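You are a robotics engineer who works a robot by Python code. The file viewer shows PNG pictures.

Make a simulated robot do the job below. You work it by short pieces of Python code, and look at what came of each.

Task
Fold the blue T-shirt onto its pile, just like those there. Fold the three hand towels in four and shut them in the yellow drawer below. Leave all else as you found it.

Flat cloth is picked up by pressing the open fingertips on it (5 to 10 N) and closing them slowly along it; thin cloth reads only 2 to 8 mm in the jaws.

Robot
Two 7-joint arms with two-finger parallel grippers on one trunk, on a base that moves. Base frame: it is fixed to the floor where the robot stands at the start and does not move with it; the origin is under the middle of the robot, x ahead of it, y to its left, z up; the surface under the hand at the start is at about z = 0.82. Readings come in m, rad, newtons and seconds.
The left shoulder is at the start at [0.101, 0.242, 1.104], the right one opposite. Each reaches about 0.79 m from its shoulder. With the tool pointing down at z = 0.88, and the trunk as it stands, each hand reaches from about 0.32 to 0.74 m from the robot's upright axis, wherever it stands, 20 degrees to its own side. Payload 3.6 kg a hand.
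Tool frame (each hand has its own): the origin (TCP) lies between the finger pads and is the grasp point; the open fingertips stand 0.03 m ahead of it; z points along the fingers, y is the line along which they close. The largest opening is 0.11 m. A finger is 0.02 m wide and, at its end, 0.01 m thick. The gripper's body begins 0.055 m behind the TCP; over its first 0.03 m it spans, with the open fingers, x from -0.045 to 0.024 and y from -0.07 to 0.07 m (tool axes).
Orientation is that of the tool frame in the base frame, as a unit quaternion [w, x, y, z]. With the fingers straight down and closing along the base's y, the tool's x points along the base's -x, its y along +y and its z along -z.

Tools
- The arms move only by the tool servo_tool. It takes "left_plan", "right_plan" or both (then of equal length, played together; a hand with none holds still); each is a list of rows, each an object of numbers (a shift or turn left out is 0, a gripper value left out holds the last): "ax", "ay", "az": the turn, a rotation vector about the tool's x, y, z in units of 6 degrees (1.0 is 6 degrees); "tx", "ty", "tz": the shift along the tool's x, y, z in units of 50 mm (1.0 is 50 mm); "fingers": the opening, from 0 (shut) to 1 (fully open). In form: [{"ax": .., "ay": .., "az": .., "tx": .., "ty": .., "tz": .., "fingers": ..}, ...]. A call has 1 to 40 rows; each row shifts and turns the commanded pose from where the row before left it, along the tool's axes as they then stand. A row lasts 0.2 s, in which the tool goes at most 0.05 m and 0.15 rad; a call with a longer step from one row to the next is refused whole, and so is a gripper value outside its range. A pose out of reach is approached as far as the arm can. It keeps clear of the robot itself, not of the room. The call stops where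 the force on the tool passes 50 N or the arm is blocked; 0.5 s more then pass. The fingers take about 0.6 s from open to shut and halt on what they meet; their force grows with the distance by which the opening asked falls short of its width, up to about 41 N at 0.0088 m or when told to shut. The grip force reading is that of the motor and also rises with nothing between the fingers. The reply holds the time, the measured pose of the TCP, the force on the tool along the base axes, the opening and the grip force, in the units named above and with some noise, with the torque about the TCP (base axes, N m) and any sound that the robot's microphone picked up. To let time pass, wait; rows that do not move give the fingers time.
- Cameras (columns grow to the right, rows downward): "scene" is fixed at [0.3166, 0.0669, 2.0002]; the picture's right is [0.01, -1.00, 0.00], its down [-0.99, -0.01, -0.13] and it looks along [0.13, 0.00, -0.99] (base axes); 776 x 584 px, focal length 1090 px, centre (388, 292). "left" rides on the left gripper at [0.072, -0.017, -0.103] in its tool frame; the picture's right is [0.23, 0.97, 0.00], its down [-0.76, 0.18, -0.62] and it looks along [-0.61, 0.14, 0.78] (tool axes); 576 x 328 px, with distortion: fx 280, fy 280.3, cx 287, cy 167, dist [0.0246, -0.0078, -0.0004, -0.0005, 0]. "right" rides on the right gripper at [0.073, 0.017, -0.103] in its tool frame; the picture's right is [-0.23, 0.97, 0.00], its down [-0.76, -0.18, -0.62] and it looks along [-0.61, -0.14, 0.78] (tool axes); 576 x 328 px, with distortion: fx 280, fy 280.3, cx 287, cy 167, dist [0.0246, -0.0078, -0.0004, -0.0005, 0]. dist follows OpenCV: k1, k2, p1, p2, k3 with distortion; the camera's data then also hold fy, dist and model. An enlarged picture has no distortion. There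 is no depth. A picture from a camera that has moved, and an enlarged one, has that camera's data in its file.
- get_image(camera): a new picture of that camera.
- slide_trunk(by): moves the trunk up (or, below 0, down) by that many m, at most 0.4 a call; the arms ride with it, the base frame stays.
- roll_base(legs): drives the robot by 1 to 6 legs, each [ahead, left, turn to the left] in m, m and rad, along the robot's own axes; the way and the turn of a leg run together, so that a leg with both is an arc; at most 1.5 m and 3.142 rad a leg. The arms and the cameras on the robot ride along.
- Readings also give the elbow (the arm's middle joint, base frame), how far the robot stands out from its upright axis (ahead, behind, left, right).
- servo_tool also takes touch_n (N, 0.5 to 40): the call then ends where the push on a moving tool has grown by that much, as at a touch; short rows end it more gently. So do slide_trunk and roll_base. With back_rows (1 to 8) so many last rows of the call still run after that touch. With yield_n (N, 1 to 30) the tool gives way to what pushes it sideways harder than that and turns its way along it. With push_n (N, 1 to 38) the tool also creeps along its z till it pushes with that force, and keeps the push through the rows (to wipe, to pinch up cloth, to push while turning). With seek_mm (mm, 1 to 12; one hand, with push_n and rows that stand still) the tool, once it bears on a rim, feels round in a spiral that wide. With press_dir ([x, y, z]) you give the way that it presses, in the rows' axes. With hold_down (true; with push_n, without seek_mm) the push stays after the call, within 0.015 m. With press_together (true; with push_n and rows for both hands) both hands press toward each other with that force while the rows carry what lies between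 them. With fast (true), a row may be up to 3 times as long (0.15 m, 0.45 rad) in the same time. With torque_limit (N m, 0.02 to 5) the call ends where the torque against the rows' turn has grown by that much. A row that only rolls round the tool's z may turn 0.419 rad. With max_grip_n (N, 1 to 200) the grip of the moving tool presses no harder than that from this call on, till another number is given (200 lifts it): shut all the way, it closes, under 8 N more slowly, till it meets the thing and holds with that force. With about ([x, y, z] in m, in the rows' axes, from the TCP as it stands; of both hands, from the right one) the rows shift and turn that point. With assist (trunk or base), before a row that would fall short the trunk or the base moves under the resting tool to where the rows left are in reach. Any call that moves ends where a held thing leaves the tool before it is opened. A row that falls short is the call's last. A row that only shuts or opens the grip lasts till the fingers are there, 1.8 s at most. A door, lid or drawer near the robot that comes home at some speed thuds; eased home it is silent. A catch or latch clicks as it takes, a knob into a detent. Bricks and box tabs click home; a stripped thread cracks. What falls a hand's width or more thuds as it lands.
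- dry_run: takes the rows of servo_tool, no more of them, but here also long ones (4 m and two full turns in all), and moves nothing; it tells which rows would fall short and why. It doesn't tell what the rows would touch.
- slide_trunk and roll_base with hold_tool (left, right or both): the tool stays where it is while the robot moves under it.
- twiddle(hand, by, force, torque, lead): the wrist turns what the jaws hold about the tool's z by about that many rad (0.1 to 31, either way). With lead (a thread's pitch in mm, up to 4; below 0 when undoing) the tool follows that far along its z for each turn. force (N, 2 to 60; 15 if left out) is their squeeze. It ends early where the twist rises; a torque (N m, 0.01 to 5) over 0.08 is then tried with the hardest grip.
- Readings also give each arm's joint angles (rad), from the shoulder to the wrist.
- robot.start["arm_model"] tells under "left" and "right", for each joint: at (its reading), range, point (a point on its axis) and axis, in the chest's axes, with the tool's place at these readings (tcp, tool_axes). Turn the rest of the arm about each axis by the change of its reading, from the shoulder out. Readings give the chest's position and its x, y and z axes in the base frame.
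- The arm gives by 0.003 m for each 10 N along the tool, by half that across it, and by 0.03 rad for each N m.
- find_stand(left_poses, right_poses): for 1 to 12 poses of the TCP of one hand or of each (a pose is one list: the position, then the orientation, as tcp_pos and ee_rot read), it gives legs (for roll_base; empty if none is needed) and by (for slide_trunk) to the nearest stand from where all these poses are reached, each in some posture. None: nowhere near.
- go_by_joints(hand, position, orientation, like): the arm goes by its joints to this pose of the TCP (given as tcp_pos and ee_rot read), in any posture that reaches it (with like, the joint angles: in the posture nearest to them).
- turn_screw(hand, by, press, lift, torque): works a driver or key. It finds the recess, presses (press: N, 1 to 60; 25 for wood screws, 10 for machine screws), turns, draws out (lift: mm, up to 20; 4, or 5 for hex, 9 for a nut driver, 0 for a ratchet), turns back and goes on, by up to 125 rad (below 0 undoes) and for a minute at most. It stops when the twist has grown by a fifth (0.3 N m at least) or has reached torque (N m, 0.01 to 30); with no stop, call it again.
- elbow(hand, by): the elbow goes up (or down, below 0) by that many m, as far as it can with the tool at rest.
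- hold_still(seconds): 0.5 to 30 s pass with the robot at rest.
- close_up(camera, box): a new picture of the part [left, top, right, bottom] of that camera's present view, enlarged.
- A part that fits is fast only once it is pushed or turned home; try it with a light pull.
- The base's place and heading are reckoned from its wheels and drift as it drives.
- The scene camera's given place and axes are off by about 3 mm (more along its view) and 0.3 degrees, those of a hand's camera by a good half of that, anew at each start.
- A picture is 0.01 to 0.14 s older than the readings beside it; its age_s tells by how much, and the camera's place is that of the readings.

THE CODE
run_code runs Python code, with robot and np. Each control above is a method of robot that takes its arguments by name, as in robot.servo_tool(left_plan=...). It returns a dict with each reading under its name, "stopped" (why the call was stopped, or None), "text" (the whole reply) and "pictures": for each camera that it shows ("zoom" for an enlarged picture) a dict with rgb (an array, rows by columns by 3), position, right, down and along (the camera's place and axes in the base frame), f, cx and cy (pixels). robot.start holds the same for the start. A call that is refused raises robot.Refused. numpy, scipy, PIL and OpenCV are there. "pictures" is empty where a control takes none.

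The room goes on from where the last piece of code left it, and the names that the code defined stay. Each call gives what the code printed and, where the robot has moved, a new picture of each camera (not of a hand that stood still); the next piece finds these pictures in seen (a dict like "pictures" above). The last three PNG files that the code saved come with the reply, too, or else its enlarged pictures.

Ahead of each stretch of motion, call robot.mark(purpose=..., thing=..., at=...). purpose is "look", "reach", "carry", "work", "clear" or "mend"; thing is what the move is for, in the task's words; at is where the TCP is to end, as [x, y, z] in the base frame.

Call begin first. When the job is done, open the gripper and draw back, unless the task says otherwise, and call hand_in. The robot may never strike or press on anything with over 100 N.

Request:
begin()

```text
The code runs in /workdir/runs/start0.
t: 0.0
left_tcp_pos: [0.4744, 0.3523, 0.9781]
left_ee_rot: [0.003, -0.005, 1.0, 0.0]
left_ft_force: [0.0, 0.0, 0.0]
left_moment: [0.0, 0.0, 0.0]
left_width: 0.1099
left_grasp_force: 0.0
left_joint angles: [1.639, 1.166, -1.161, 1.916, 2.45, -2.32, 1.604]
left_elbow: [0.249, 0.518, 1.0919]
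right_tcp_pos: [0.4543, -0.1441, 1.034]
right_ee_rot: [0.002, 0.004, 1.0, 0.0]
right_ft_force: [0.0, 0.0, 0.0]
right_moment: [0.0, 0.0, 0.0]
right_width: 0.1099
right_grasp_force: 0.0
right_joint angles: [2.281, 0.656, -1.754, 1.953, -1.777, 1.869, -2.473]
right_elbow: [0.3381, -0.41, 1.2219]
trunk travel left (down, up): [-0.221, 0.542]
robot x, y, heading: [-0.0021, 0.0, 0.001]
stands out: [0.53, 0.27, 0.59, 0.48]
chest position: [0.0821, 0.0002, 1.1082]
chest axes: [[0.9738, 0.0, -0.2274], [0.0, 1.0, -0.0001], [0.2274, 0.0001, 0.9738]]
at 0 s; pictures: scene, right, left
```

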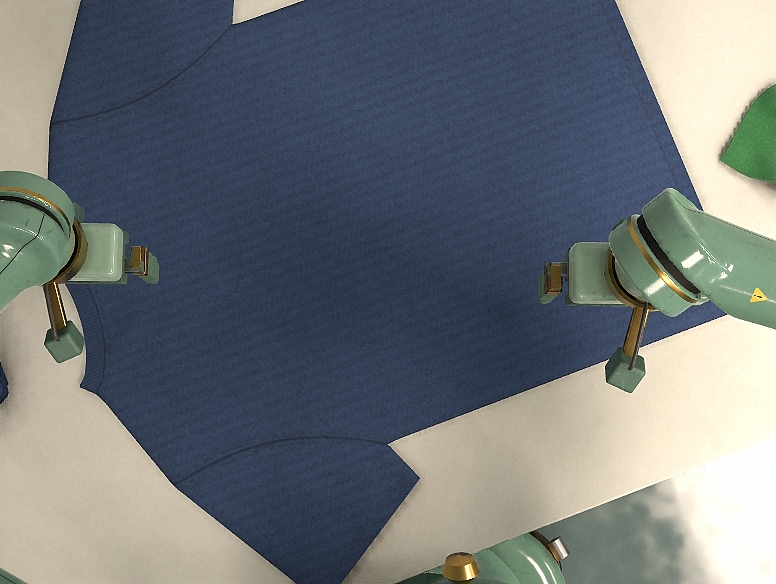

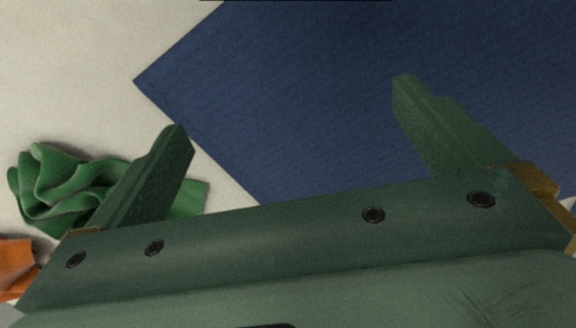

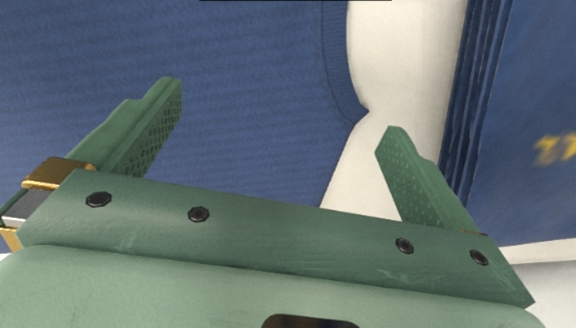

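```python
import pprint
s=robot.start
for k,v in s.items():
    if k=='pictures':
        for c,p in v.items():
            print(c,{kk:(vv if kk!='rgb' else vv.shape) for kk,vv in p.items()})
    elif k!='text':
        print(k,v)
print([m for m in dir(robot) if not m.startswith('_')])
from PIL import Image
for c,p in s['pictures'].items():
    im=Image.fromarray(p['rgb']); im=im.resize((im.width*2,im.height*2),Image.LANCZOS); im.save(f'start_{c}.png')
```

```text
stopped None
t 0.0
left_tcp_pos [0.4744, 0.3523, 0.9781]
left_ee_rot [0.003, -0.005, 1.0, 0.0]
left_ft_force [0.0, 0.0, 0.0]
left_moment [0.0, 0.0, 0.0]
left_width 0.1099
left_grasp_force 0.0
left_joint angles [1.639, 1.166, -1.161, 1.916, 2.45, -2.32, 1.604]
left_elbow [0.249, 0.518, 1.0919]
right_tcp_pos [0.4543, -0.1441, 1.034]
right_ee_rot [0.002, 0.004, 1.0, 0.0]
right_ft_force [0.0, 0.0, 0.0]
right_moment [0.0, 0.0, 0.0]
right_width 0.1099
right_grasp_force 0.0
right_joint angles [2.281, 0.656, -1.754, 1.953, -1.777, 1.869, -2.473]
right_elbow [0.3381, -0.41, 1.2219]
trunk travel left (down, up) [-0.221, 0.542]
robot x, y, heading [-0.0021, 0.0, 0.001]
stands out [0.53, 0.27, 0.59, 0.48]
chest position [0.0821, 0.0002, 1.1082]
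chest axes [[0.9738, 0.0, -0.2274], [0.0, 1.0, -0.0001], [0.2274, 0.0001, 0.9738]]
scene {'position': array([0.3166, 0.0669, 2.0002]), 'right': array([ 0.0067, -1.    ,  0.    ]), 'down': array([-0.991 , -0.0066, -0.134 ]), 'along': array([ 1.34e-01,  9.00e-04, -9.91e-01]), 'f': 1089.8, 'cx': 388.0, 'cy': 292.0, 'age_s': 0.106, 'rgb': (584, 776, 3)}
right {'position': array([ 0.3807, -0.1256,  1.1372]), 'right': array([2.360e-01, 9.717e-01, 6.000e-04]), 'down': array([ 0.7579, -0.1844,  0.6257]), 'along': array([ 0.6081, -0.1472, -0.78  ]), 'f': 280.0, 'cx': 287.0, 'cy': 167.0, 'fy': 280.3, 'dist': array([ 0.0246, -0.0078, -0.0004, -0.0005,  0.    ]), 'model': 'radial', 'age_s': 0.131, 'rgb': (328, 576, 3)}
left {'position': array([0.4015, 0.3345, 1.0805]), 'right': array([-0.2362,  0.9717, -0.0012]), 'down': array([0.757 , 0.1848, 0.6268]), 'along': array([ 0.6093,  0.1472, -0.7792]), 'f': 280.0, 'cx': 287.0, 'cy': 167.0, 'fy': 280.3, 'dist': array([ 0.0246, -0.0078, -0.0004, -0.0005,  0.    ]), 'model': 'radial', 'age_s': 0.12, 'rgb': (328, 576, 3)}
arm_model {'left': {'at': [1.63852, 1.16571, -1.16082, 1.91585, 2.45062, -2.32007, 1.60413], 'range': [[-1.15192, 2.96706], [-0.40143, 2.56563], [-2.56563, 2.56563], [0.03491, 2.51327], [-2.86234, 2.86234], [-2.86234, 2.86234], [-3.00197, 3.00197]], 'point': [[0.0193, 0.1736, 0.0002], [0.0193, 0.2416, 0.0002], [0.0561, 0.3276, 0.0027], [0.1657, 0.5178, 0.0219], [0.2428, 0.4795, 0.0657], [0.3667, 0.352, 0.1478], [0.3795, 0.352, 0.0943]], 'axis': [[0.0, -1.0, -0.0001], [-0.0682, -0.0001, 0.9977], [-0.3932, -0.9191, -0.027], [0.4281, -0.157, -0.89], [-0.6328, 0.651, -0.4192], [-0.9582, 0.0206, 0.2853], [-0.2324, 0.0002, 0.9726]], 'slides': [False, False, False, False, False, False, False], 'tcp': [0.4109, 0.3519, -0.037], 'tool_axes':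 [[-0.9726, -0.0097, -0.2324], [-0.0094, 1.0, -0.0025], [0.2324, -0.0002, -0.9726]]}, 'right': {'at': [2.28062, 0.65712, -1.75336, 1.9539, -1.7764, 1.86995, -2.47226], 'range': [[-1.15192, 2.96706], [-0.40143, 2.56563], [-2.56563, 2.56563], [0.03491, 2.51327], [-2.86234, 2.86234], [-2.86234, 2.86234], [-3.00197, 3.00197]], 'point': [[0.0193, -0.1738, 0.0001], [0.0193, -0.2418, 0.0001], [0.0755, -0.299, 0.0485], [0.2233, -0.4097, 0.1686], [0.2742, -0.3301, 0.1893], [0.3344, -0.144, 0.1976], [0.3472, -0.144, 0.1441]], 'axis': [[0.0, -1.0, -0.0001], [0.6521, 0.0001, -0.7581], [0.6003, -0.6108, 0.5163], [-0.5572, 0.1437, 0.8179], [0.3078, 0.9505, 0.0427], [-0.4014, 0.6836, -0.6096], [0.231, -0.0004, -0.973]], 'slides': [False, False, False, False, False, False, False], 'tcp': [0.3783, -0.144, 0.0128], 'tool_axes': [[-0.9729, 0.0087, -0.231], [0.0086, 1.0, 0.0016], [0.231, -0.0004, -0.973]]}}
['Refused', 'start']
at 0 s; pictures: start_scene.png, start_right.png, start_left.png
```

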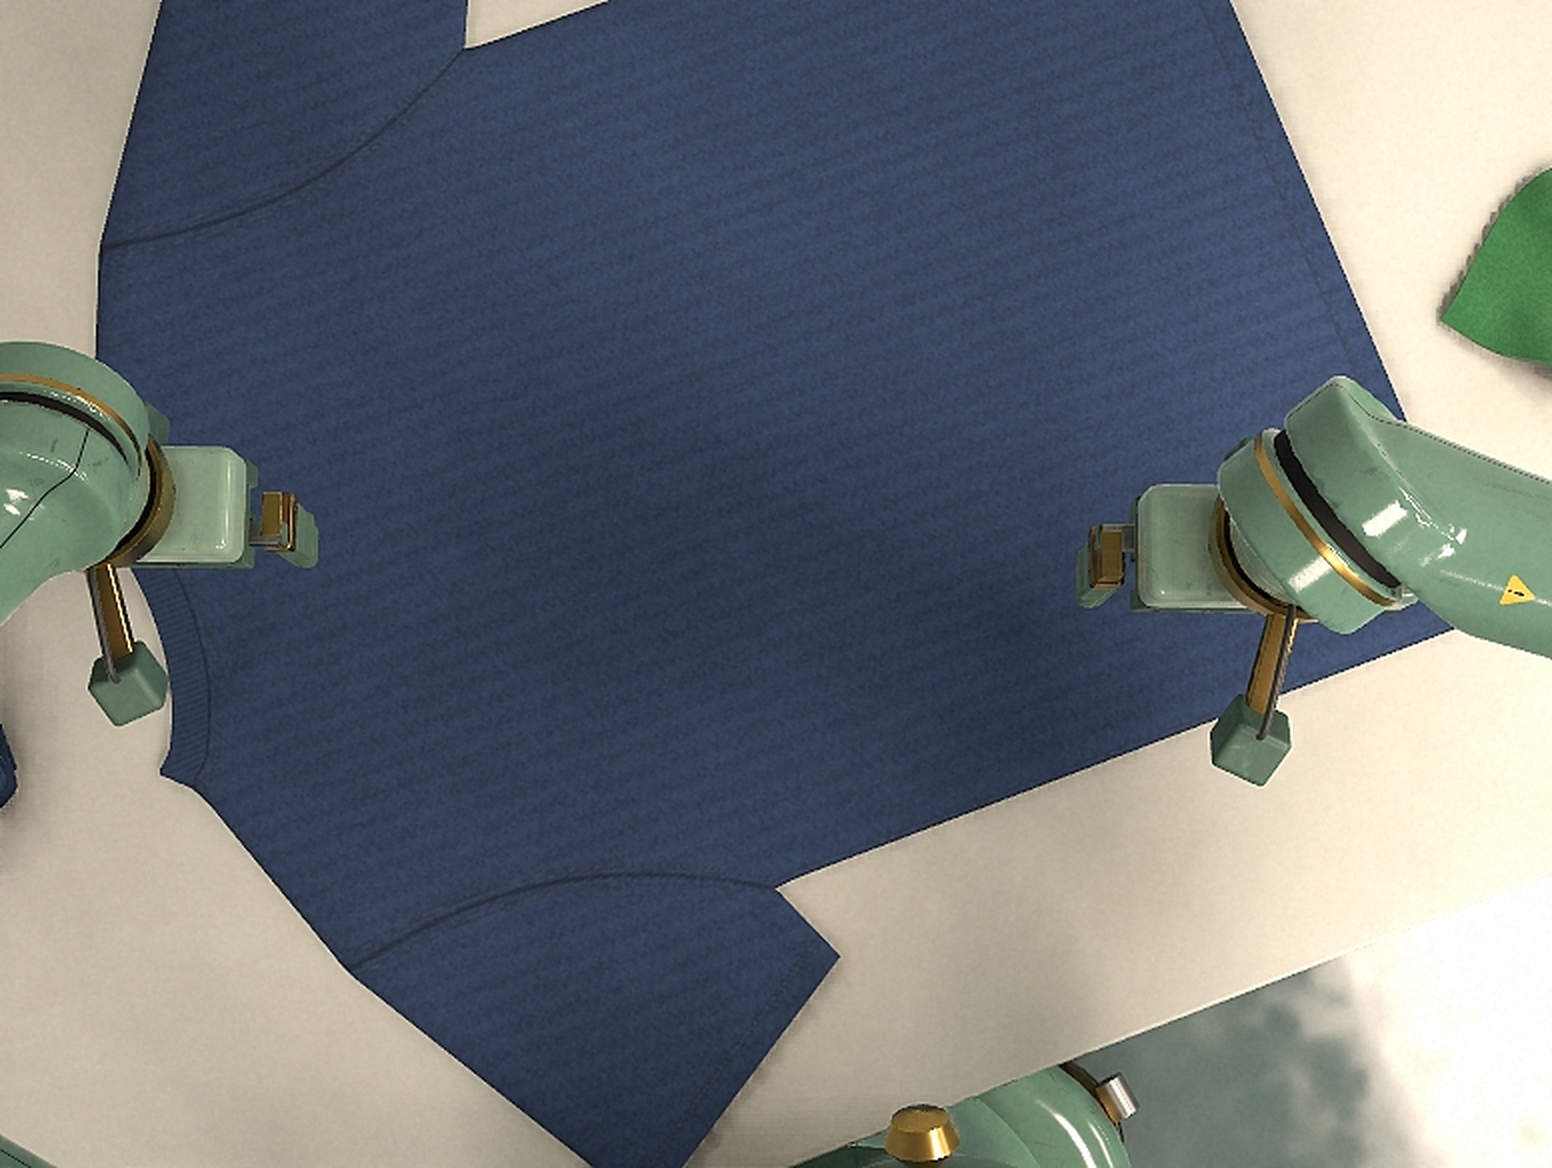

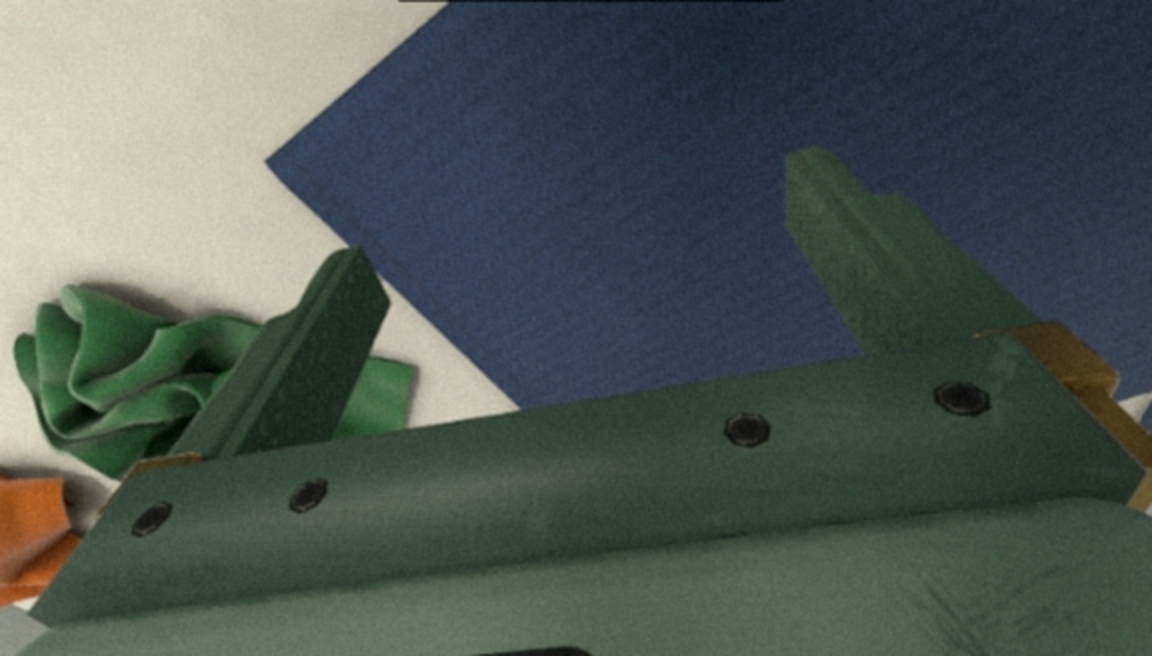

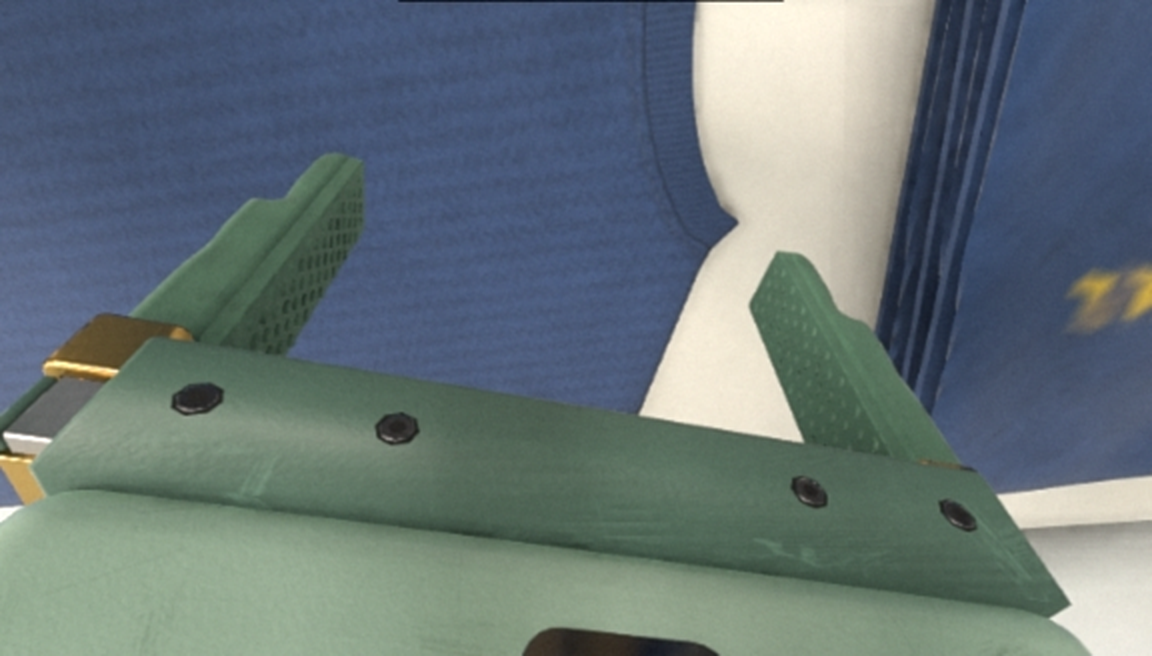

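```python
import cv2, numpy as np
from PIL import Image, ImageDraw
from scipy.spatial.transform import Rotation as Rot, Slerp
np.set_printoptions(precision=4,suppress=True,linewidth=150)
def camR(p): return np.array([p['right'],p['down'],p['along']],float)
def camK(p): return np.array([[p['f'],0,p['cx']],[0,p.get('fy',p['f']),p['cy']],[0,0,1.]])
def ray(p,u,v):
    if p.get('dist') is not None:
        n=cv2.undistortPoints(np.array([[[u,v]]],float),camK(p),np.array(p['dist'],float))[0,0]
    else: n=np.array([(u-p['cx'])/p['f'],(v-p['cy'])/p.get('fy',p['f'])])
    d=camR(p).T@np.array([n[0],n[1],1.]); return d/np.linalg.norm(d)
def px2w(p,u,v,z=0.82):
    d=ray(p,u,v); o=np.array(p['position'],float); return o+d*(z-o[2])/d[2]
def w2px(p,P):
    P=np.asarray(P,float); c=(P-np.array(p['position']))@camR(p).T
    zc=c[...,2]; zz=np.where(zc>1e-3,zc,1e-3)
    x=c[...,0]/zz; y=c[...,1]/zz
    bad=(zc<=1e-3)
    if p.get('dist') is not None:
        k1,k2,p1,p2,k3=p['dist']; r2=x*x+y*y; bad=bad|(r2>2.2)
        s=1+k1*r2+k2*r2*r2+k3*r2**3
        x,y=x*s+2*p1*x*y+p2*(r2+2*x*x), y*s+p1*(r2+2*y*y)+2*p2*x*y
    u=p['f']*x+p['cx']; v=p.get('fy',p['f'])*y+p['cy']
    return np.where(bad,-1e4,u),np.where(bad,-1e4,v)
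def tri(obs):
    A=np.zeros((3,3));b=np.zeros(3)
    for p,u,v in obs:
        d=ray(p,u,v);M=np.eye(3)-np.outer(d,d);A+=M;b+=M@np.array(p['position'])
    X=np.linalg.solve(A,b)
    res=[np.linalg.norm(np.cross(X-np.array(p['position']),ray(p,u,v))) for p,u,v in obs]
    return X,res
def handmask(name):
    m=np.ones((328,576),np.uint8)*255
    if name=='left':
        poly=[(0,205),(25,170),(60,155),(125,95),(165,72),(186,76),(186,115),(150,172),(320,200),(398,215),(370,152),(386,122),(405,122),(440,158),(470,225),(492,230),(540,300),(576,328),(0,328)]
    else:
        poly=[(0,328),(15,300),(65,225),(90,218),(132,158),(168,120),(185,120),(200,150),(172,215),(425,172),(390,115),(390,72),(412,70),(452,95),(515,155),(560,180),(576,215),(576,328)]
    cv2.fillPoly(m,[np.array(poly,np.int32)],0); m[:2]=0
    return m
def ortho(p,xr,yr,z=0.82,res=0.002,mask=None,th=0,org=(0,0)):
    xs=np.arange(xr[1],xr[0],-res); ys=np.arange(yr[1],yr[0],-res)
    X,Y=np.meshgrid(xs,ys,indexing='ij')
    c,s=np.cos(th),np.sin(th)
    P=np.stack([org[0]+c*X-s*Y,org[1]+s*X+c*Y,np.full_like(X,z)],-1)
    u,v=w2px(p,P); u=u.astype(np.float32); v=v.astype(np.float32)
    im=cv2.remap(p['rgb'],u,v,cv2.INTER_CUBIC)
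    m=mask if mask is not None else np.full(p['rgb'].shape[:2],255,np.uint8)
    mm=cv2.remap(m,u,v,cv2.INTER_NEAREST)
    return im,mm>0
def grid(im,xr,yr,res,step=0.1):
    I=Image.fromarray(im); d=ImageDraw.Draw(I,'RGBA')
    for x in np.arange(np.ceil(xr[0]/step)*step,xr[1],step):
        r=(xr[1]-x)/res; d.line([(0,r),(I.width,r)],fill=(255,0,0,90)); d.text((2,r),f'{x:.2f}',fill=(255,0,0,255))
    for y in np.arange(np.ceil(yr[0]/step)*step,yr[1],step):
        c=(yr[1]-y)/res; d.line([(c,0),(c,I.height)],fill=(255,0,0,90)); d.text((c+2,2),f'{y:.2f}',fill=(255,0,0,255))
    return I
def mosaic(pl,xr,yr,fn,z=0.82,res=0.002,th=0,org=(0,0),step=0.1):
    out=None
    for name,p in pl:
        im,m=ortho(p,xr,yr,z,res,handmask(name) if name in('left','right') else None,th,org)
        if out is None: out=np.zeros_like(im)
        out[m]=im[m]
    grid(out,xr,yr,res,step).save(fn); return out
P0=robot.start['pictures']
mosaic([('left',P0['left']),('right',P0['right']),('scene',P0['scene'])],(0,1.3),(-1.2,1.2),'m.png',res=0.0016)
sc=P0['scene']
for n,(u,v) in dict(armpit_near=(388,444),sleeve_in=(419.5,478.5),sh_near=(176,485),collar=(80.5,386),sh_far=(50,123),armpit_far=(233,24),side1=(725,316),hem1=(703,210),hem2=(614,0),edge1=(400,582),edge2=(672,478)).items():
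    print(n,px2w(sc,u,v))
print(px2w(P0['right'],133,80.5))
```

```text
armpit_near [0.3117 0.0669 0.82  ]
sleeve_in [0.2754 0.033  0.82  ]
sh_near [0.2668 0.2928 0.82  ]
collar [0.3715 0.3994 0.82  ]
sh_far [0.664  0.4465 0.82  ]
armpit_far [0.7807 0.2452 0.82  ]
side1 [ 0.4523 -0.2994  0.82  ]
hem1 [ 0.5699 -0.2792  0.82  ]
hem2 [ 0.812  -0.1861  0.82  ]
edge1 [0.1676 0.0533 0.82  ]
edge2 [ 0.2777 -0.2367  0.82  ]
[ 0.4616 -0.3281  0.82  ]
at 0 s; pictures: m.png
```

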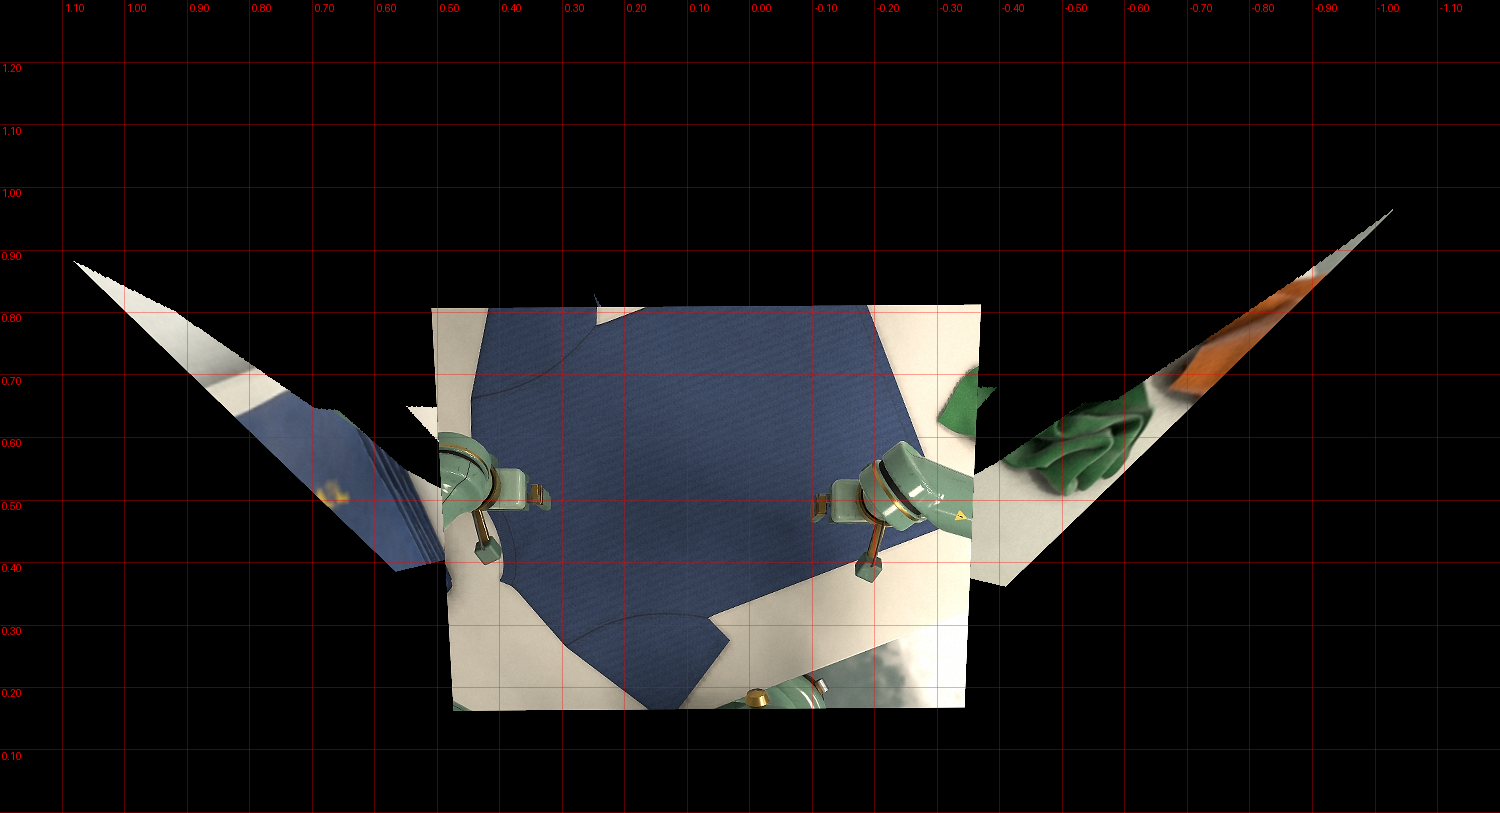

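```python
import time
S=dict(robot.start)
LOG=[]
def upd(r):
    for k,v in r.items():
        if k not in('pictures','text'): S[k]=v
    return r
def q2R(q): return Rot.from_quat([q[1],q[2],q[3],q[0]])
def R2q(R): q=R.as_quat(); return [float(q[3]),float(q[0]),float(q[1]),float(q[2])]
def pose(h): return np.array(S[h+'_tcp_pos'],float),q2R(S[h+'_ee_rot'])
TH=np.radians(20.8)
def T2W(u,v,z): return np.array([np.cos(TH)*u-np.sin(TH)*v,np.sin(TH)*u+np.cos(TH)*v,z])
def W2T(P): return np.array([np.cos(TH)*P[0]+np.sin(TH)*P[1],-np.sin(TH)*P[0]+np.cos(TH)*P[1],P[2] if len(P)>2 else 0])
DOWN=Rot.from_matrix(np.diag([-1.,1,-1]))
def ori(yaw=0,pitch=0,roll=0):
    # yaw in table frame (deg); pitch>0: fingers point ahead; roll>0: fingers point to the left
    return Rot.from_euler('z',TH+np.radians(yaw))*Rot.from_euler('y',-np.radians(pitch))*Rot.from_euler('x',np.radians(roll))*DOWN
def rows_from(p0,R0,seq):
    rows=[];p,R=p0,R0
    for (p1,R1,f) in seq:
        t=R.inv().apply(p1-p)/0.05; a=(R.inv()*R1).as_rotvec()/np.radians(6)
        r=dict(tx=float(t[0]),ty=float(t[1]),tz=float(t[2]),ax=float(a[0]),ay=float(a[1]),az=float(a[2]))
        if f is not None: r['fingers']=float(np.clip(f,0,1))
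        rows.append(r);p,R=p1,R1
    return rows
def nsteps(p,R,p1,R1,dl,da):
    return max(1,int(np.ceil(max(np.linalg.norm(p1-p)/dl,(R.inv()*R1).magnitude()/da)-1e-6)))
def interp(p,R,p1,R1,n,f=None):
    rv=(R.inv()*R1).as_rotvec()
    return [(p+(p1-p)*(i/n),R*Rot.from_rotvec(rv*i/n),f) for i in range(1,n+1)]
def plans(L=None,Rr=None,dl=0.045,da=0.13):
    # L,Rr: lists of waypoints (pos,rot,fingers); equal length if both
    W={h:w for h,w in(('left',L),('right',Rr)) if w}
    cur={h:pose(h) for h in W}; seq={h:[] for h in W}
    for i in range(max(len(w) for w in W.values())):
        tg={}
        for h,w in W.items():
            x=w[min(i,len(w)-1)]
            tg[h]=(cur[h][0] if x[0] is None else np.array(x[0],float),cur[h][1] if x[1] is None else x[1],x[2] if len(x)>2 else None)
        n=max(nsteps(*cur[h],tg[h][0],tg[h][1],dl,da) for h in W)
        for h in W:
            seq[h]+=interp(*cur[h],tg[h][0],tg[h][1],n,tg[h][2]); cur[h]=tg[h][:2]
    return {h+'_plan':rows_from(*pose(h),seq[h]) for h in W}
def show(r=None):
    for h in('left','right'):
        p,R=pose(h); z=Rot.from_euler('z',-TH).apply(R.apply([0,0,1])); x=Rot.from_euler('z',-TH).apply(R.apply([-1,0,0]))
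        print(h,'T',W2T(p),'z',z.round(2),'fw',x.round(2),'w',S[h+'_width'],'g',S[h+'_grasp_force'],'F',S[h+'_ft_force'])
    print('t',S['t'],'stopped',S['stopped'],'base',S['robot x, y, heading'],'trunk',S['trunk travel left (down, up)'])
def dry(L=None,Rr=None,**k):
    pl=plans(L,Rr,**k); r=robot.dry_run(**pl); print(len(list(pl.values())[0]),'rows:',r['text']); return r
def go(L=None,Rr=None,dl=0.045,da=0.13,**kw):
    pl=plans(L,Rr,dl,da); n=len(list(pl.values())[0])
    for i in range(0,n,40):
        r=upd(robot.servo_tool(**{k:v[i:i+40] for k,v in pl.items()},**kw))
        if r['stopped']: print('STOPPED',r['stopped']); break
    return r
CAMT={'left':(np.array([0.072,-0.017,-0.103]),np.array([[0.23,0.97,0],[-0.76,0.18,-0.62],[-0.61,0.14,0.78]])),
      'right':(np.array([0.073,0.017,-0.103]),np.array([[-0.23,0.97,0],[-0.76,-0.18,-0.62],[-0.61,-0.14,0.78]]))}
def fakecam(h,p,R):
    o,M=CAMT[h]; A=R.apply(M)
    return dict(position=p+R.apply(o),right=A[0],down=A[1],along=A[2],f=280.,fy=280.3,cx=287.,cy=167.,dist=np.array([0.0246,-0.0078,-0.0004,-0.0005,0]))
def foot(h,p,R,z=0.82):
    c=fakecam(h,p,R)
    for uv in[(0,0),(288,0),(575,0),(0,165),(288,185),(575,165)]:
        print(uv,W2T(px2w(c,*uv,z))[:2].round(2),end='; ')
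    print()
Lw=(T2W(0.42,0.30,1.32),ori(15,12)); Rw=(T2W(0.30,-0.60,1.32),ori(-15,14))
foot('left',*Lw);foot('right',*Rw)
show()
dry([Lw],[Rw])
```

```text
(0, 0) [ 0.82 -0.16]; (288, 0) [0.54 0.33]; (575, 0) [0.29 0.79]; (0, 165) [ 1.49 -0.29]; (288, 185) [1.06 0.62]; (575, 165) [0.52 1.3 ]; 
(0, 0) [ 0.18 -1.09]; (288, 0) [ 0.44 -0.64]; (575, 0) [ 0.72 -0.13]; (0, 165) [ 0.42 -1.62]; (288, 185) [ 1.   -0.93]; (575, 165) [1.45 0.02]; 
left T [0.5686 0.1609 0.9781] z [ 0.01 -0.   -1.  ] fw [ 0.94 -0.35  0.01] w 0.1099 g 0.0 F [0.0, 0.0, 0.0]
right T [ 0.3735 -0.296   1.034 ] z [ 0. -0. -1.] fw [ 0.93 -0.36  0.  ] w 0.1099 g 0.0 F [0.0, 0.0, 0.0]
t 0.0 stopped None base [-0.0021, 0.0, 0.001] trunk [-0.221, 0.542]
10 rows: left hand would fall short: row 5, 6, 7, 8, 9, 10 (row 5: joint 1, 5 at its end (1 is at the shoulder); short by 0.037 m and 0.052 rad; another posture of the arm reaches the last pose; with assist the robot looks for a place from which the rows are in reach)
right hand would fall short: row 5, 6, 7, 8, 9, 10 (row 5: joint 1, 7 at its end (1 is at the shoulder); short by 0.045 m and 0.017 rad; another posture of the arm reaches the last pose; with assist the robot looks for a place from which the rows are in reach)
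at 0 s; pictures: scene
```

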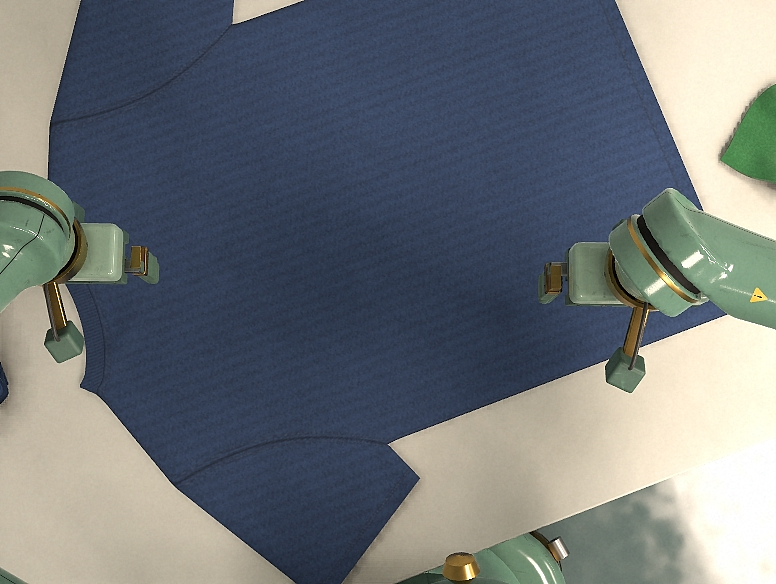

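```python
robot.mark(purpose='look',thing='pile of T-shirts and hand towels',at=[0.47,0.35,1.28])
r=upd(robot.slide_trunk(by=0.30)); print(r['text'])
```

```text
t: 4.3
left_tcp_pos: [0.4755, 0.3526, 1.2769]
left_ee_rot: [0.0, -0.005, 1.0, -0.002]
left_ft_force: [0.0, 0.0, 0.0]
left_moment: [0.01, 0.01, 0.0]
left_width: 0.1099
left_grasp_force: 0.1
left_joint angles: [1.67, 0.995, -1.492, 1.58, 2.346, -2.121, 1.33]
left_elbow: [0.2211, 0.487, 1.4251]
right_tcp_pos: [0.4544, -0.1442, 1.3333]
right_ee_rot: [0.002, 0.004, 1.0, 0.0]
right_ft_force: [0.2, 0.2, -0.1]
right_moment: [-0.04, 0.03, -0.02]
right_width: 0.1099
right_grasp_force: 0.1
right_joint angles: [2.07, 0.539, -1.864, 1.646, -1.747, 1.826, -2.674]
right_elbow: [0.2821, -0.3781, 1.5301]
trunk travel left (down, up): [-0.521, 0.242]
robot x, y, heading: [-0.0021, 0.0, 0.001]
stands out: [0.53, 0.27, 0.55, 0.45]
chest position: [0.0088, -0.0001, 1.4078]
chest axes: [[0.9998, 0.0, -0.0223], [0.0, 1.0, 0.0], [0.0223, 0.0, 0.9998]]
at 4 s; pictures: scene, right, left
```

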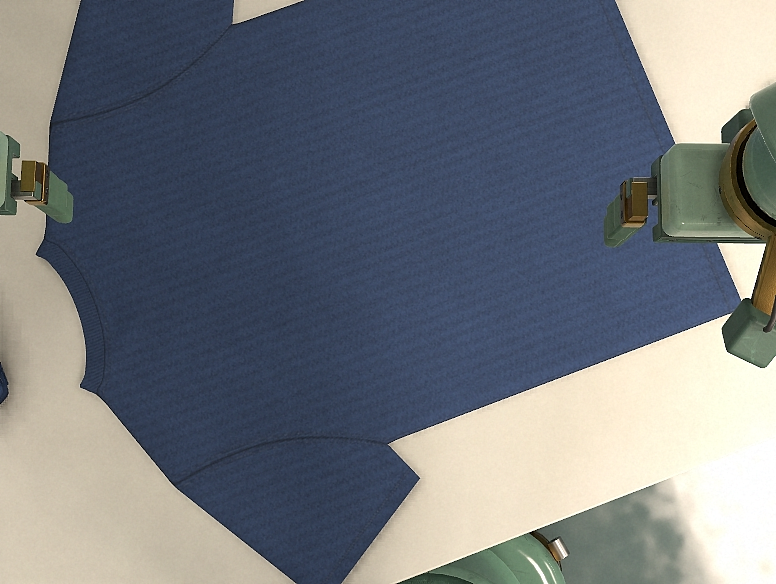

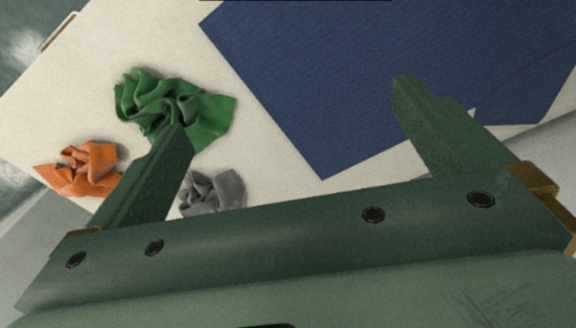

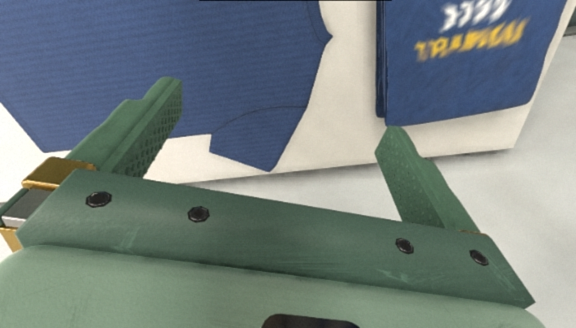

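```python
P1=dict(seen)
mosaic([('left',P1['left']),('right',P1['right']),('scene',P1['scene'])],(0,1.2),(-1.4,1.0),'m.png',res=0.0015,th=TH)
for c in('left','right'):
    im=Image.fromarray(P1[c]['rgb']); im.resize((im.width*3,im.height*3),Image.LANCZOS).save(f'{c}.png')
```

```text
at 4 s; pictures: m.png, left.png, right.png
```

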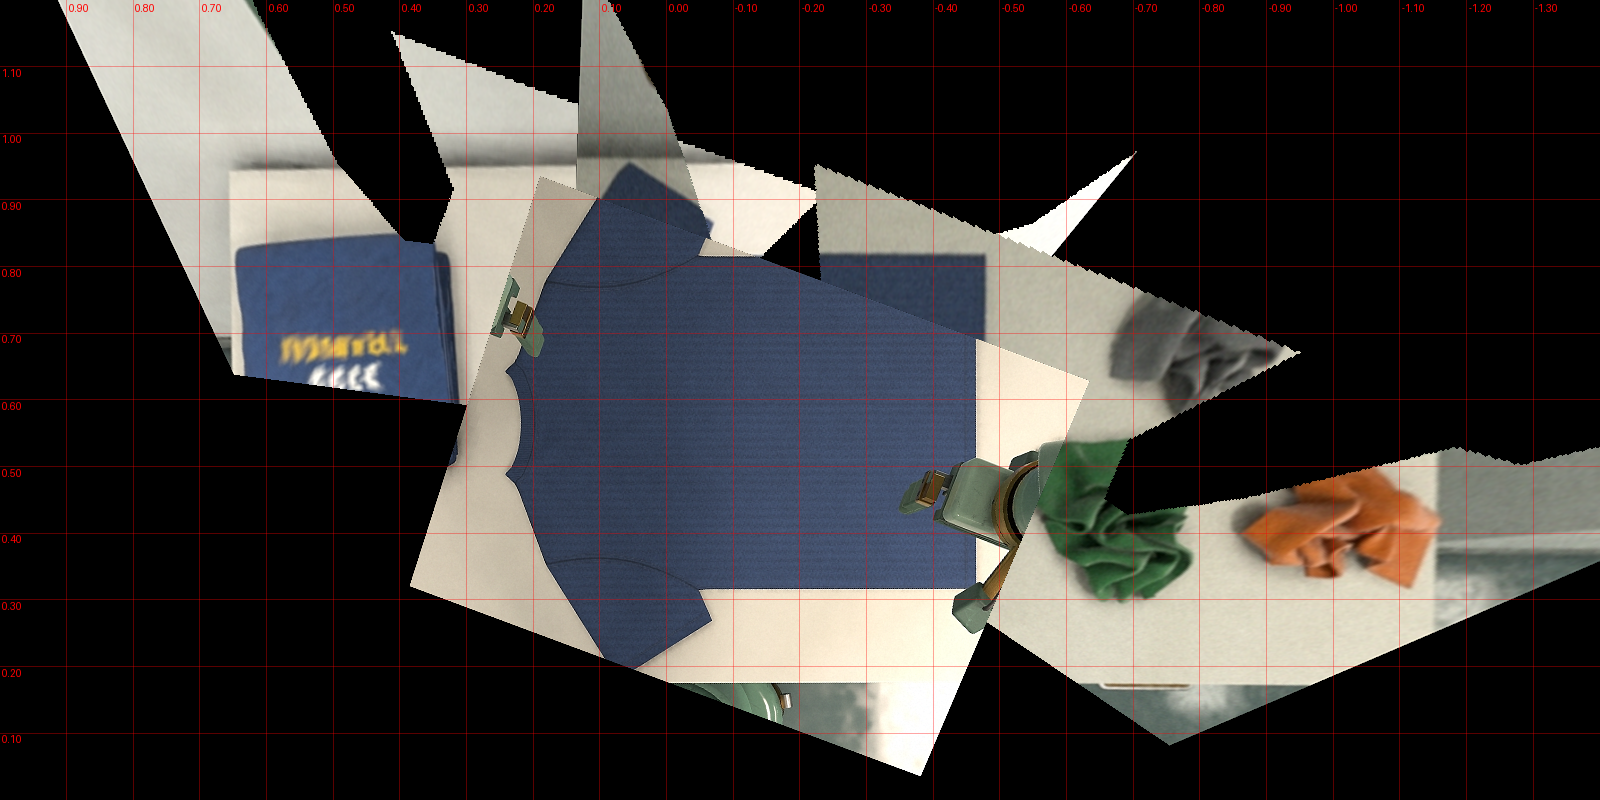

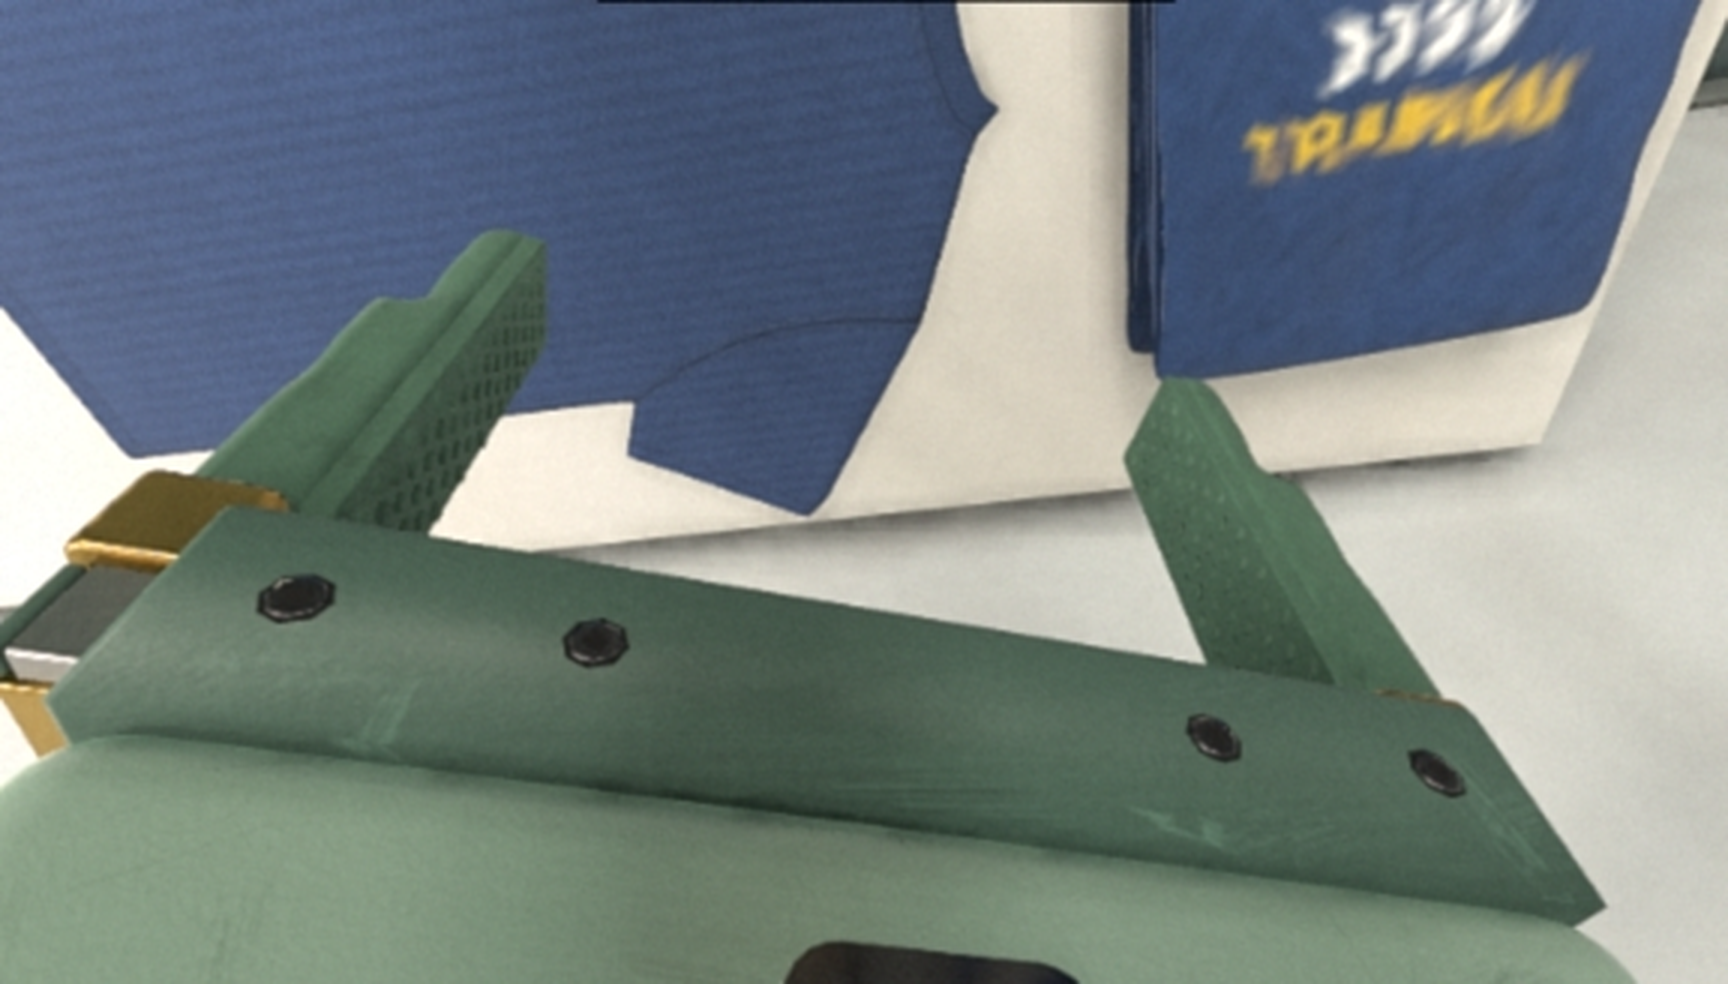

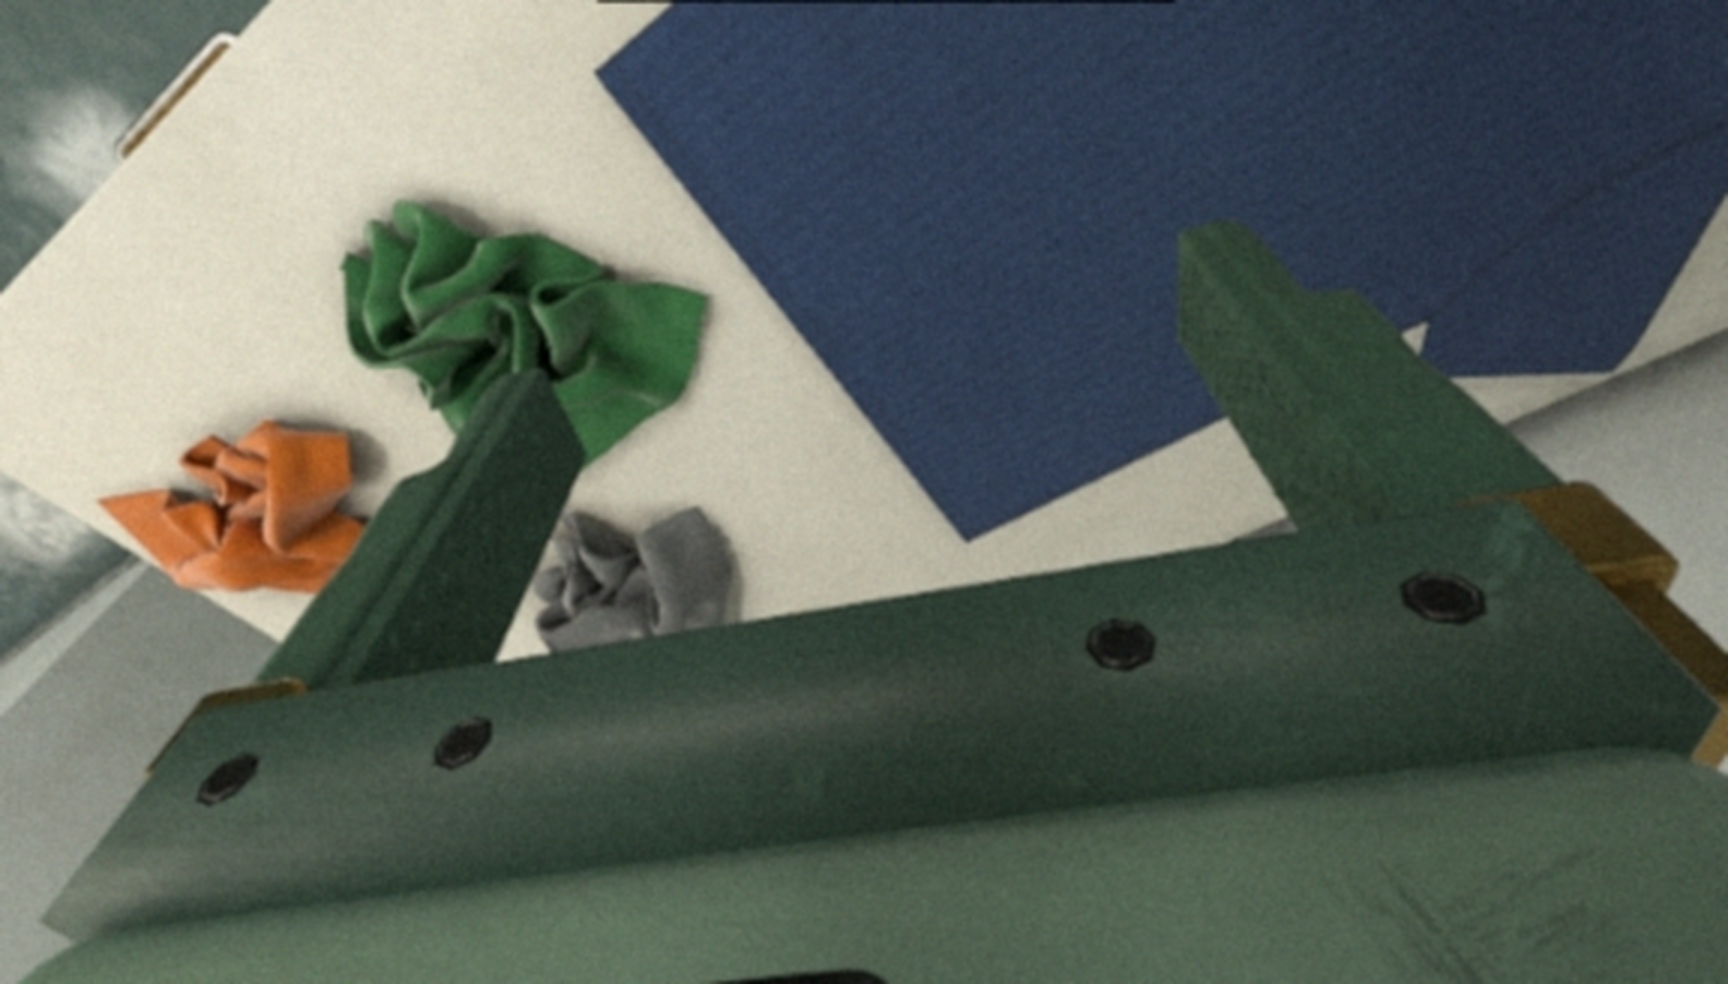

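```python
from scipy.optimize import least_squares
AM=robot.start['arm_model']
def fk(h,q,full=False):
    m=AM[h]; R=np.eye(3); t=np.zeros(3); pts=[]
    for i in range(7):
        a=np.array(m['axis'][i]);a=a/np.linalg.norm(a); p=np.array(m['point'][i])
        pts.append(R@p+t)
        Ri=Rot.from_rotvec(a*(q[i]-m['at'][i])).as_matrix()
        t=t+R@(p-Ri@p); R=R@Ri
    P=R@np.array(m['tcp'])+t; A=R@np.array(m['tool_axes']).T
    return (P,A,pts) if full else (P,A)
def chest_now(): return np.array(S['chest position']),np.array(S['chest axes']).T
for h in('left','right'):
    c,A=chest_now(); P,Rm=fk(h,S[h+'_joint angles']); print(h,c+A@P,S[h+'_tcp_pos'])
CH={1.108:(0.0842,13.14),1.408:(0.0109,1.28)}
def chest_at(u,v,z,yaw=0):
    zs=sorted(CH); x=np.interp(z,zs,[CH[k][0] for k in zs]); pt=np.interp(z,zs,[CH[k][1] for k in zs])
    Rz=Rot.from_euler('z',TH+np.radians(yaw))
    return T2W(u,v,z)+Rz.apply([x,0,0]),(Rz*Rot.from_euler('y',np.radians(pt))).as_matrix()
def ik(h,P,R,ch,q0):
    c,A=ch; Pl=A.T@(P-c); Rl=A.T@R.as_matrix(); rg=np.array(AM[h]['range']); q0=np.clip(q0,rg[:,0]+0.031,rg[:,1]-0.031)
    def f(q):
        p,M=fk(h,q); return np.r_[(p-Pl),0.2*Rot.from_matrix(M@Rl.T).as_rotvec(),0.002*(q-q0)]
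    s=least_squares(f,q0,bounds=(rg[:,0]+0.03,rg[:,1]-0.03),max_nfev=60)
    return s.x,np.linalg.norm(s.fun[:6])
def reachmap(h,z,vrel,pitch,yaw,zt=0.85,us=np.arange(0.2,0.95,0.04)):
    ch=chest_at(0,0,z); out=''
    q=np.array(robot.start[h+'_joint angles']); res={}
    for order in (us[us>=0.48],us[us<0.48][::-1]):
        qq=q.copy()
        for u in order:
            q1,e=ik(h,T2W(u,vrel,zt),ori(yaw,pitch),ch,qq); res[u]=e<0.002
            if e<0.002: qq=q1
    ok=[u for u in us if res[u]]
    return (round(min(ok),2),round(max(ok),2)) if ok else None
for z in(1.108,1.2,1.3):
    for pitch in(0,30):
        print(z,pitch,[ (h,yaw,reachmap(h,z,vr,pitch,yaw)) for h,vr in(('left',0.25),('right',-0.25)) for yaw in (0,90,-90) if not(pitch and yaw)])
# pile print triangulation
print(tri([(P0['left'],1075/2,287/2),(P1['left'],1245/3,137/3)]))
```

```text
left [0.4745 0.3527 1.2773] [0.4755, 0.3526, 1.2769]
right [ 0.4536 -0.1444  1.3337] [0.4544, -0.1442, 1.3333]
1.108 0 [('left', 0, (np.float64(0.36), np.float64(0.68))), ('left', 90, (np.float64(0.44), np.float64(0.68))), ('left', -90, (np.float64(0.36), np.float64(0.68))), ('right', 0, (np.float64(0.36), np.float64(0.6))), ('right', 90, None), ('right', -90, (np.float64(0.36), np.float64(0.68)))]
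1.108 30 [('left', 0, (np.float64(0.44), np.float64(0.76))), ('right', 0, (np.float64(0.44), np.float64(0.76)))]
1.2 0 [('left', 0, (np.float64(0.28), np.float64(0.64))), ('left', 90, (np.float64(0.44), np.float64(0.64))), ('left', -90, (np.float64(0.28), np.float64(0.64))), ('right', 0, (np.float64(0.28), np.float64(0.6))), ('right', 90, None), ('right', -90, (np.float64(0.28), np.float64(0.64)))]
1.2 30 [('left', 0, (np.float64(0.36), np.float64(0.72))), ('right', 0, (np.float64(0.52), np.float64(0.72)))]
1.3 0 [('left', 0, (np.float64(0.2), np.float64(0.6))), ('left', 90, (np.float64(0.2), np.float64(0.6))), ('left', -90, (np.float64(0.2), np.float64(0.6))), ('right', 0, (np.float64(0.24), np.float64(0.56))), ('right', 90, None), ('right', -90, (np.float64(0.24), np.float64(0.6)))]
1.3 30 [('left', 0, (np.float64(0.2), np.float64(0.68))), ('right', 0, (np.float64(0.52), np.float64(0.68)))]
(array([0.4851, 0.5785, 0.8754]), [np.float64(0.00018413513674698443), np.float64(0.0001841351367471086)])
at 4 s; pictures: none, as the robot has not moved
```

```python
mosaic([('scene',P1['scene']),('left',P0['left']),('left',P1['left'])],(0.35,0.95),(0.15,0.75),'m.png',z=0.875,res=0.0006,th=TH,step=0.05)
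for uv in[(1160,380),(1590,308),(1160,5),(1690,5)]: print(W2T(px2w(P1['left'],uv[0]/3,uv[1]/3,0.875)))
# table height by triangulating shirt points
print(tri([(P1['scene'],36,254.5),(P1['left'],997/3,108/3),(P0['left'],737/2,221/2)]))
print(tri([(P1['scene'],233,24),(P1['left'],633/3,403/3)]))
print(tri([(P1['right'],596/3,71/3),(P0['right'],133,80.5)]))
mosaic([('scene',P1['scene'])],(0.1,1.0),(-0.6,0.4),'m2.png',z=0.82,res=0.0008,th=TH,step=0.05)
z=robot.close_up(camera='scene',box=[0,260,160,440])
```

```text
[0.814  0.3366 0.875 ]
[0.7946 0.603  0.875 ]
[0.5871 0.3144 0.875 ]
[0.6226 0.5844 0.875 ]
(array([0.5151, 0.4507, 0.8177]), [np.float64(0.004507429488378026), np.float64(0.002334201877473497), np.float64(0.002241648337977804)])
(array([0.7789, 0.2448, 0.8261]), [np.float64(0.0007450998840988966), np.float64(0.0007450998840988879)])
(array([ 0.4637, -0.3278,  0.8194]), [np.float64(0.002009225983127659), np.float64(0.0020092259831277766)])
at 4 s; pictures: m.png, m2.png
```

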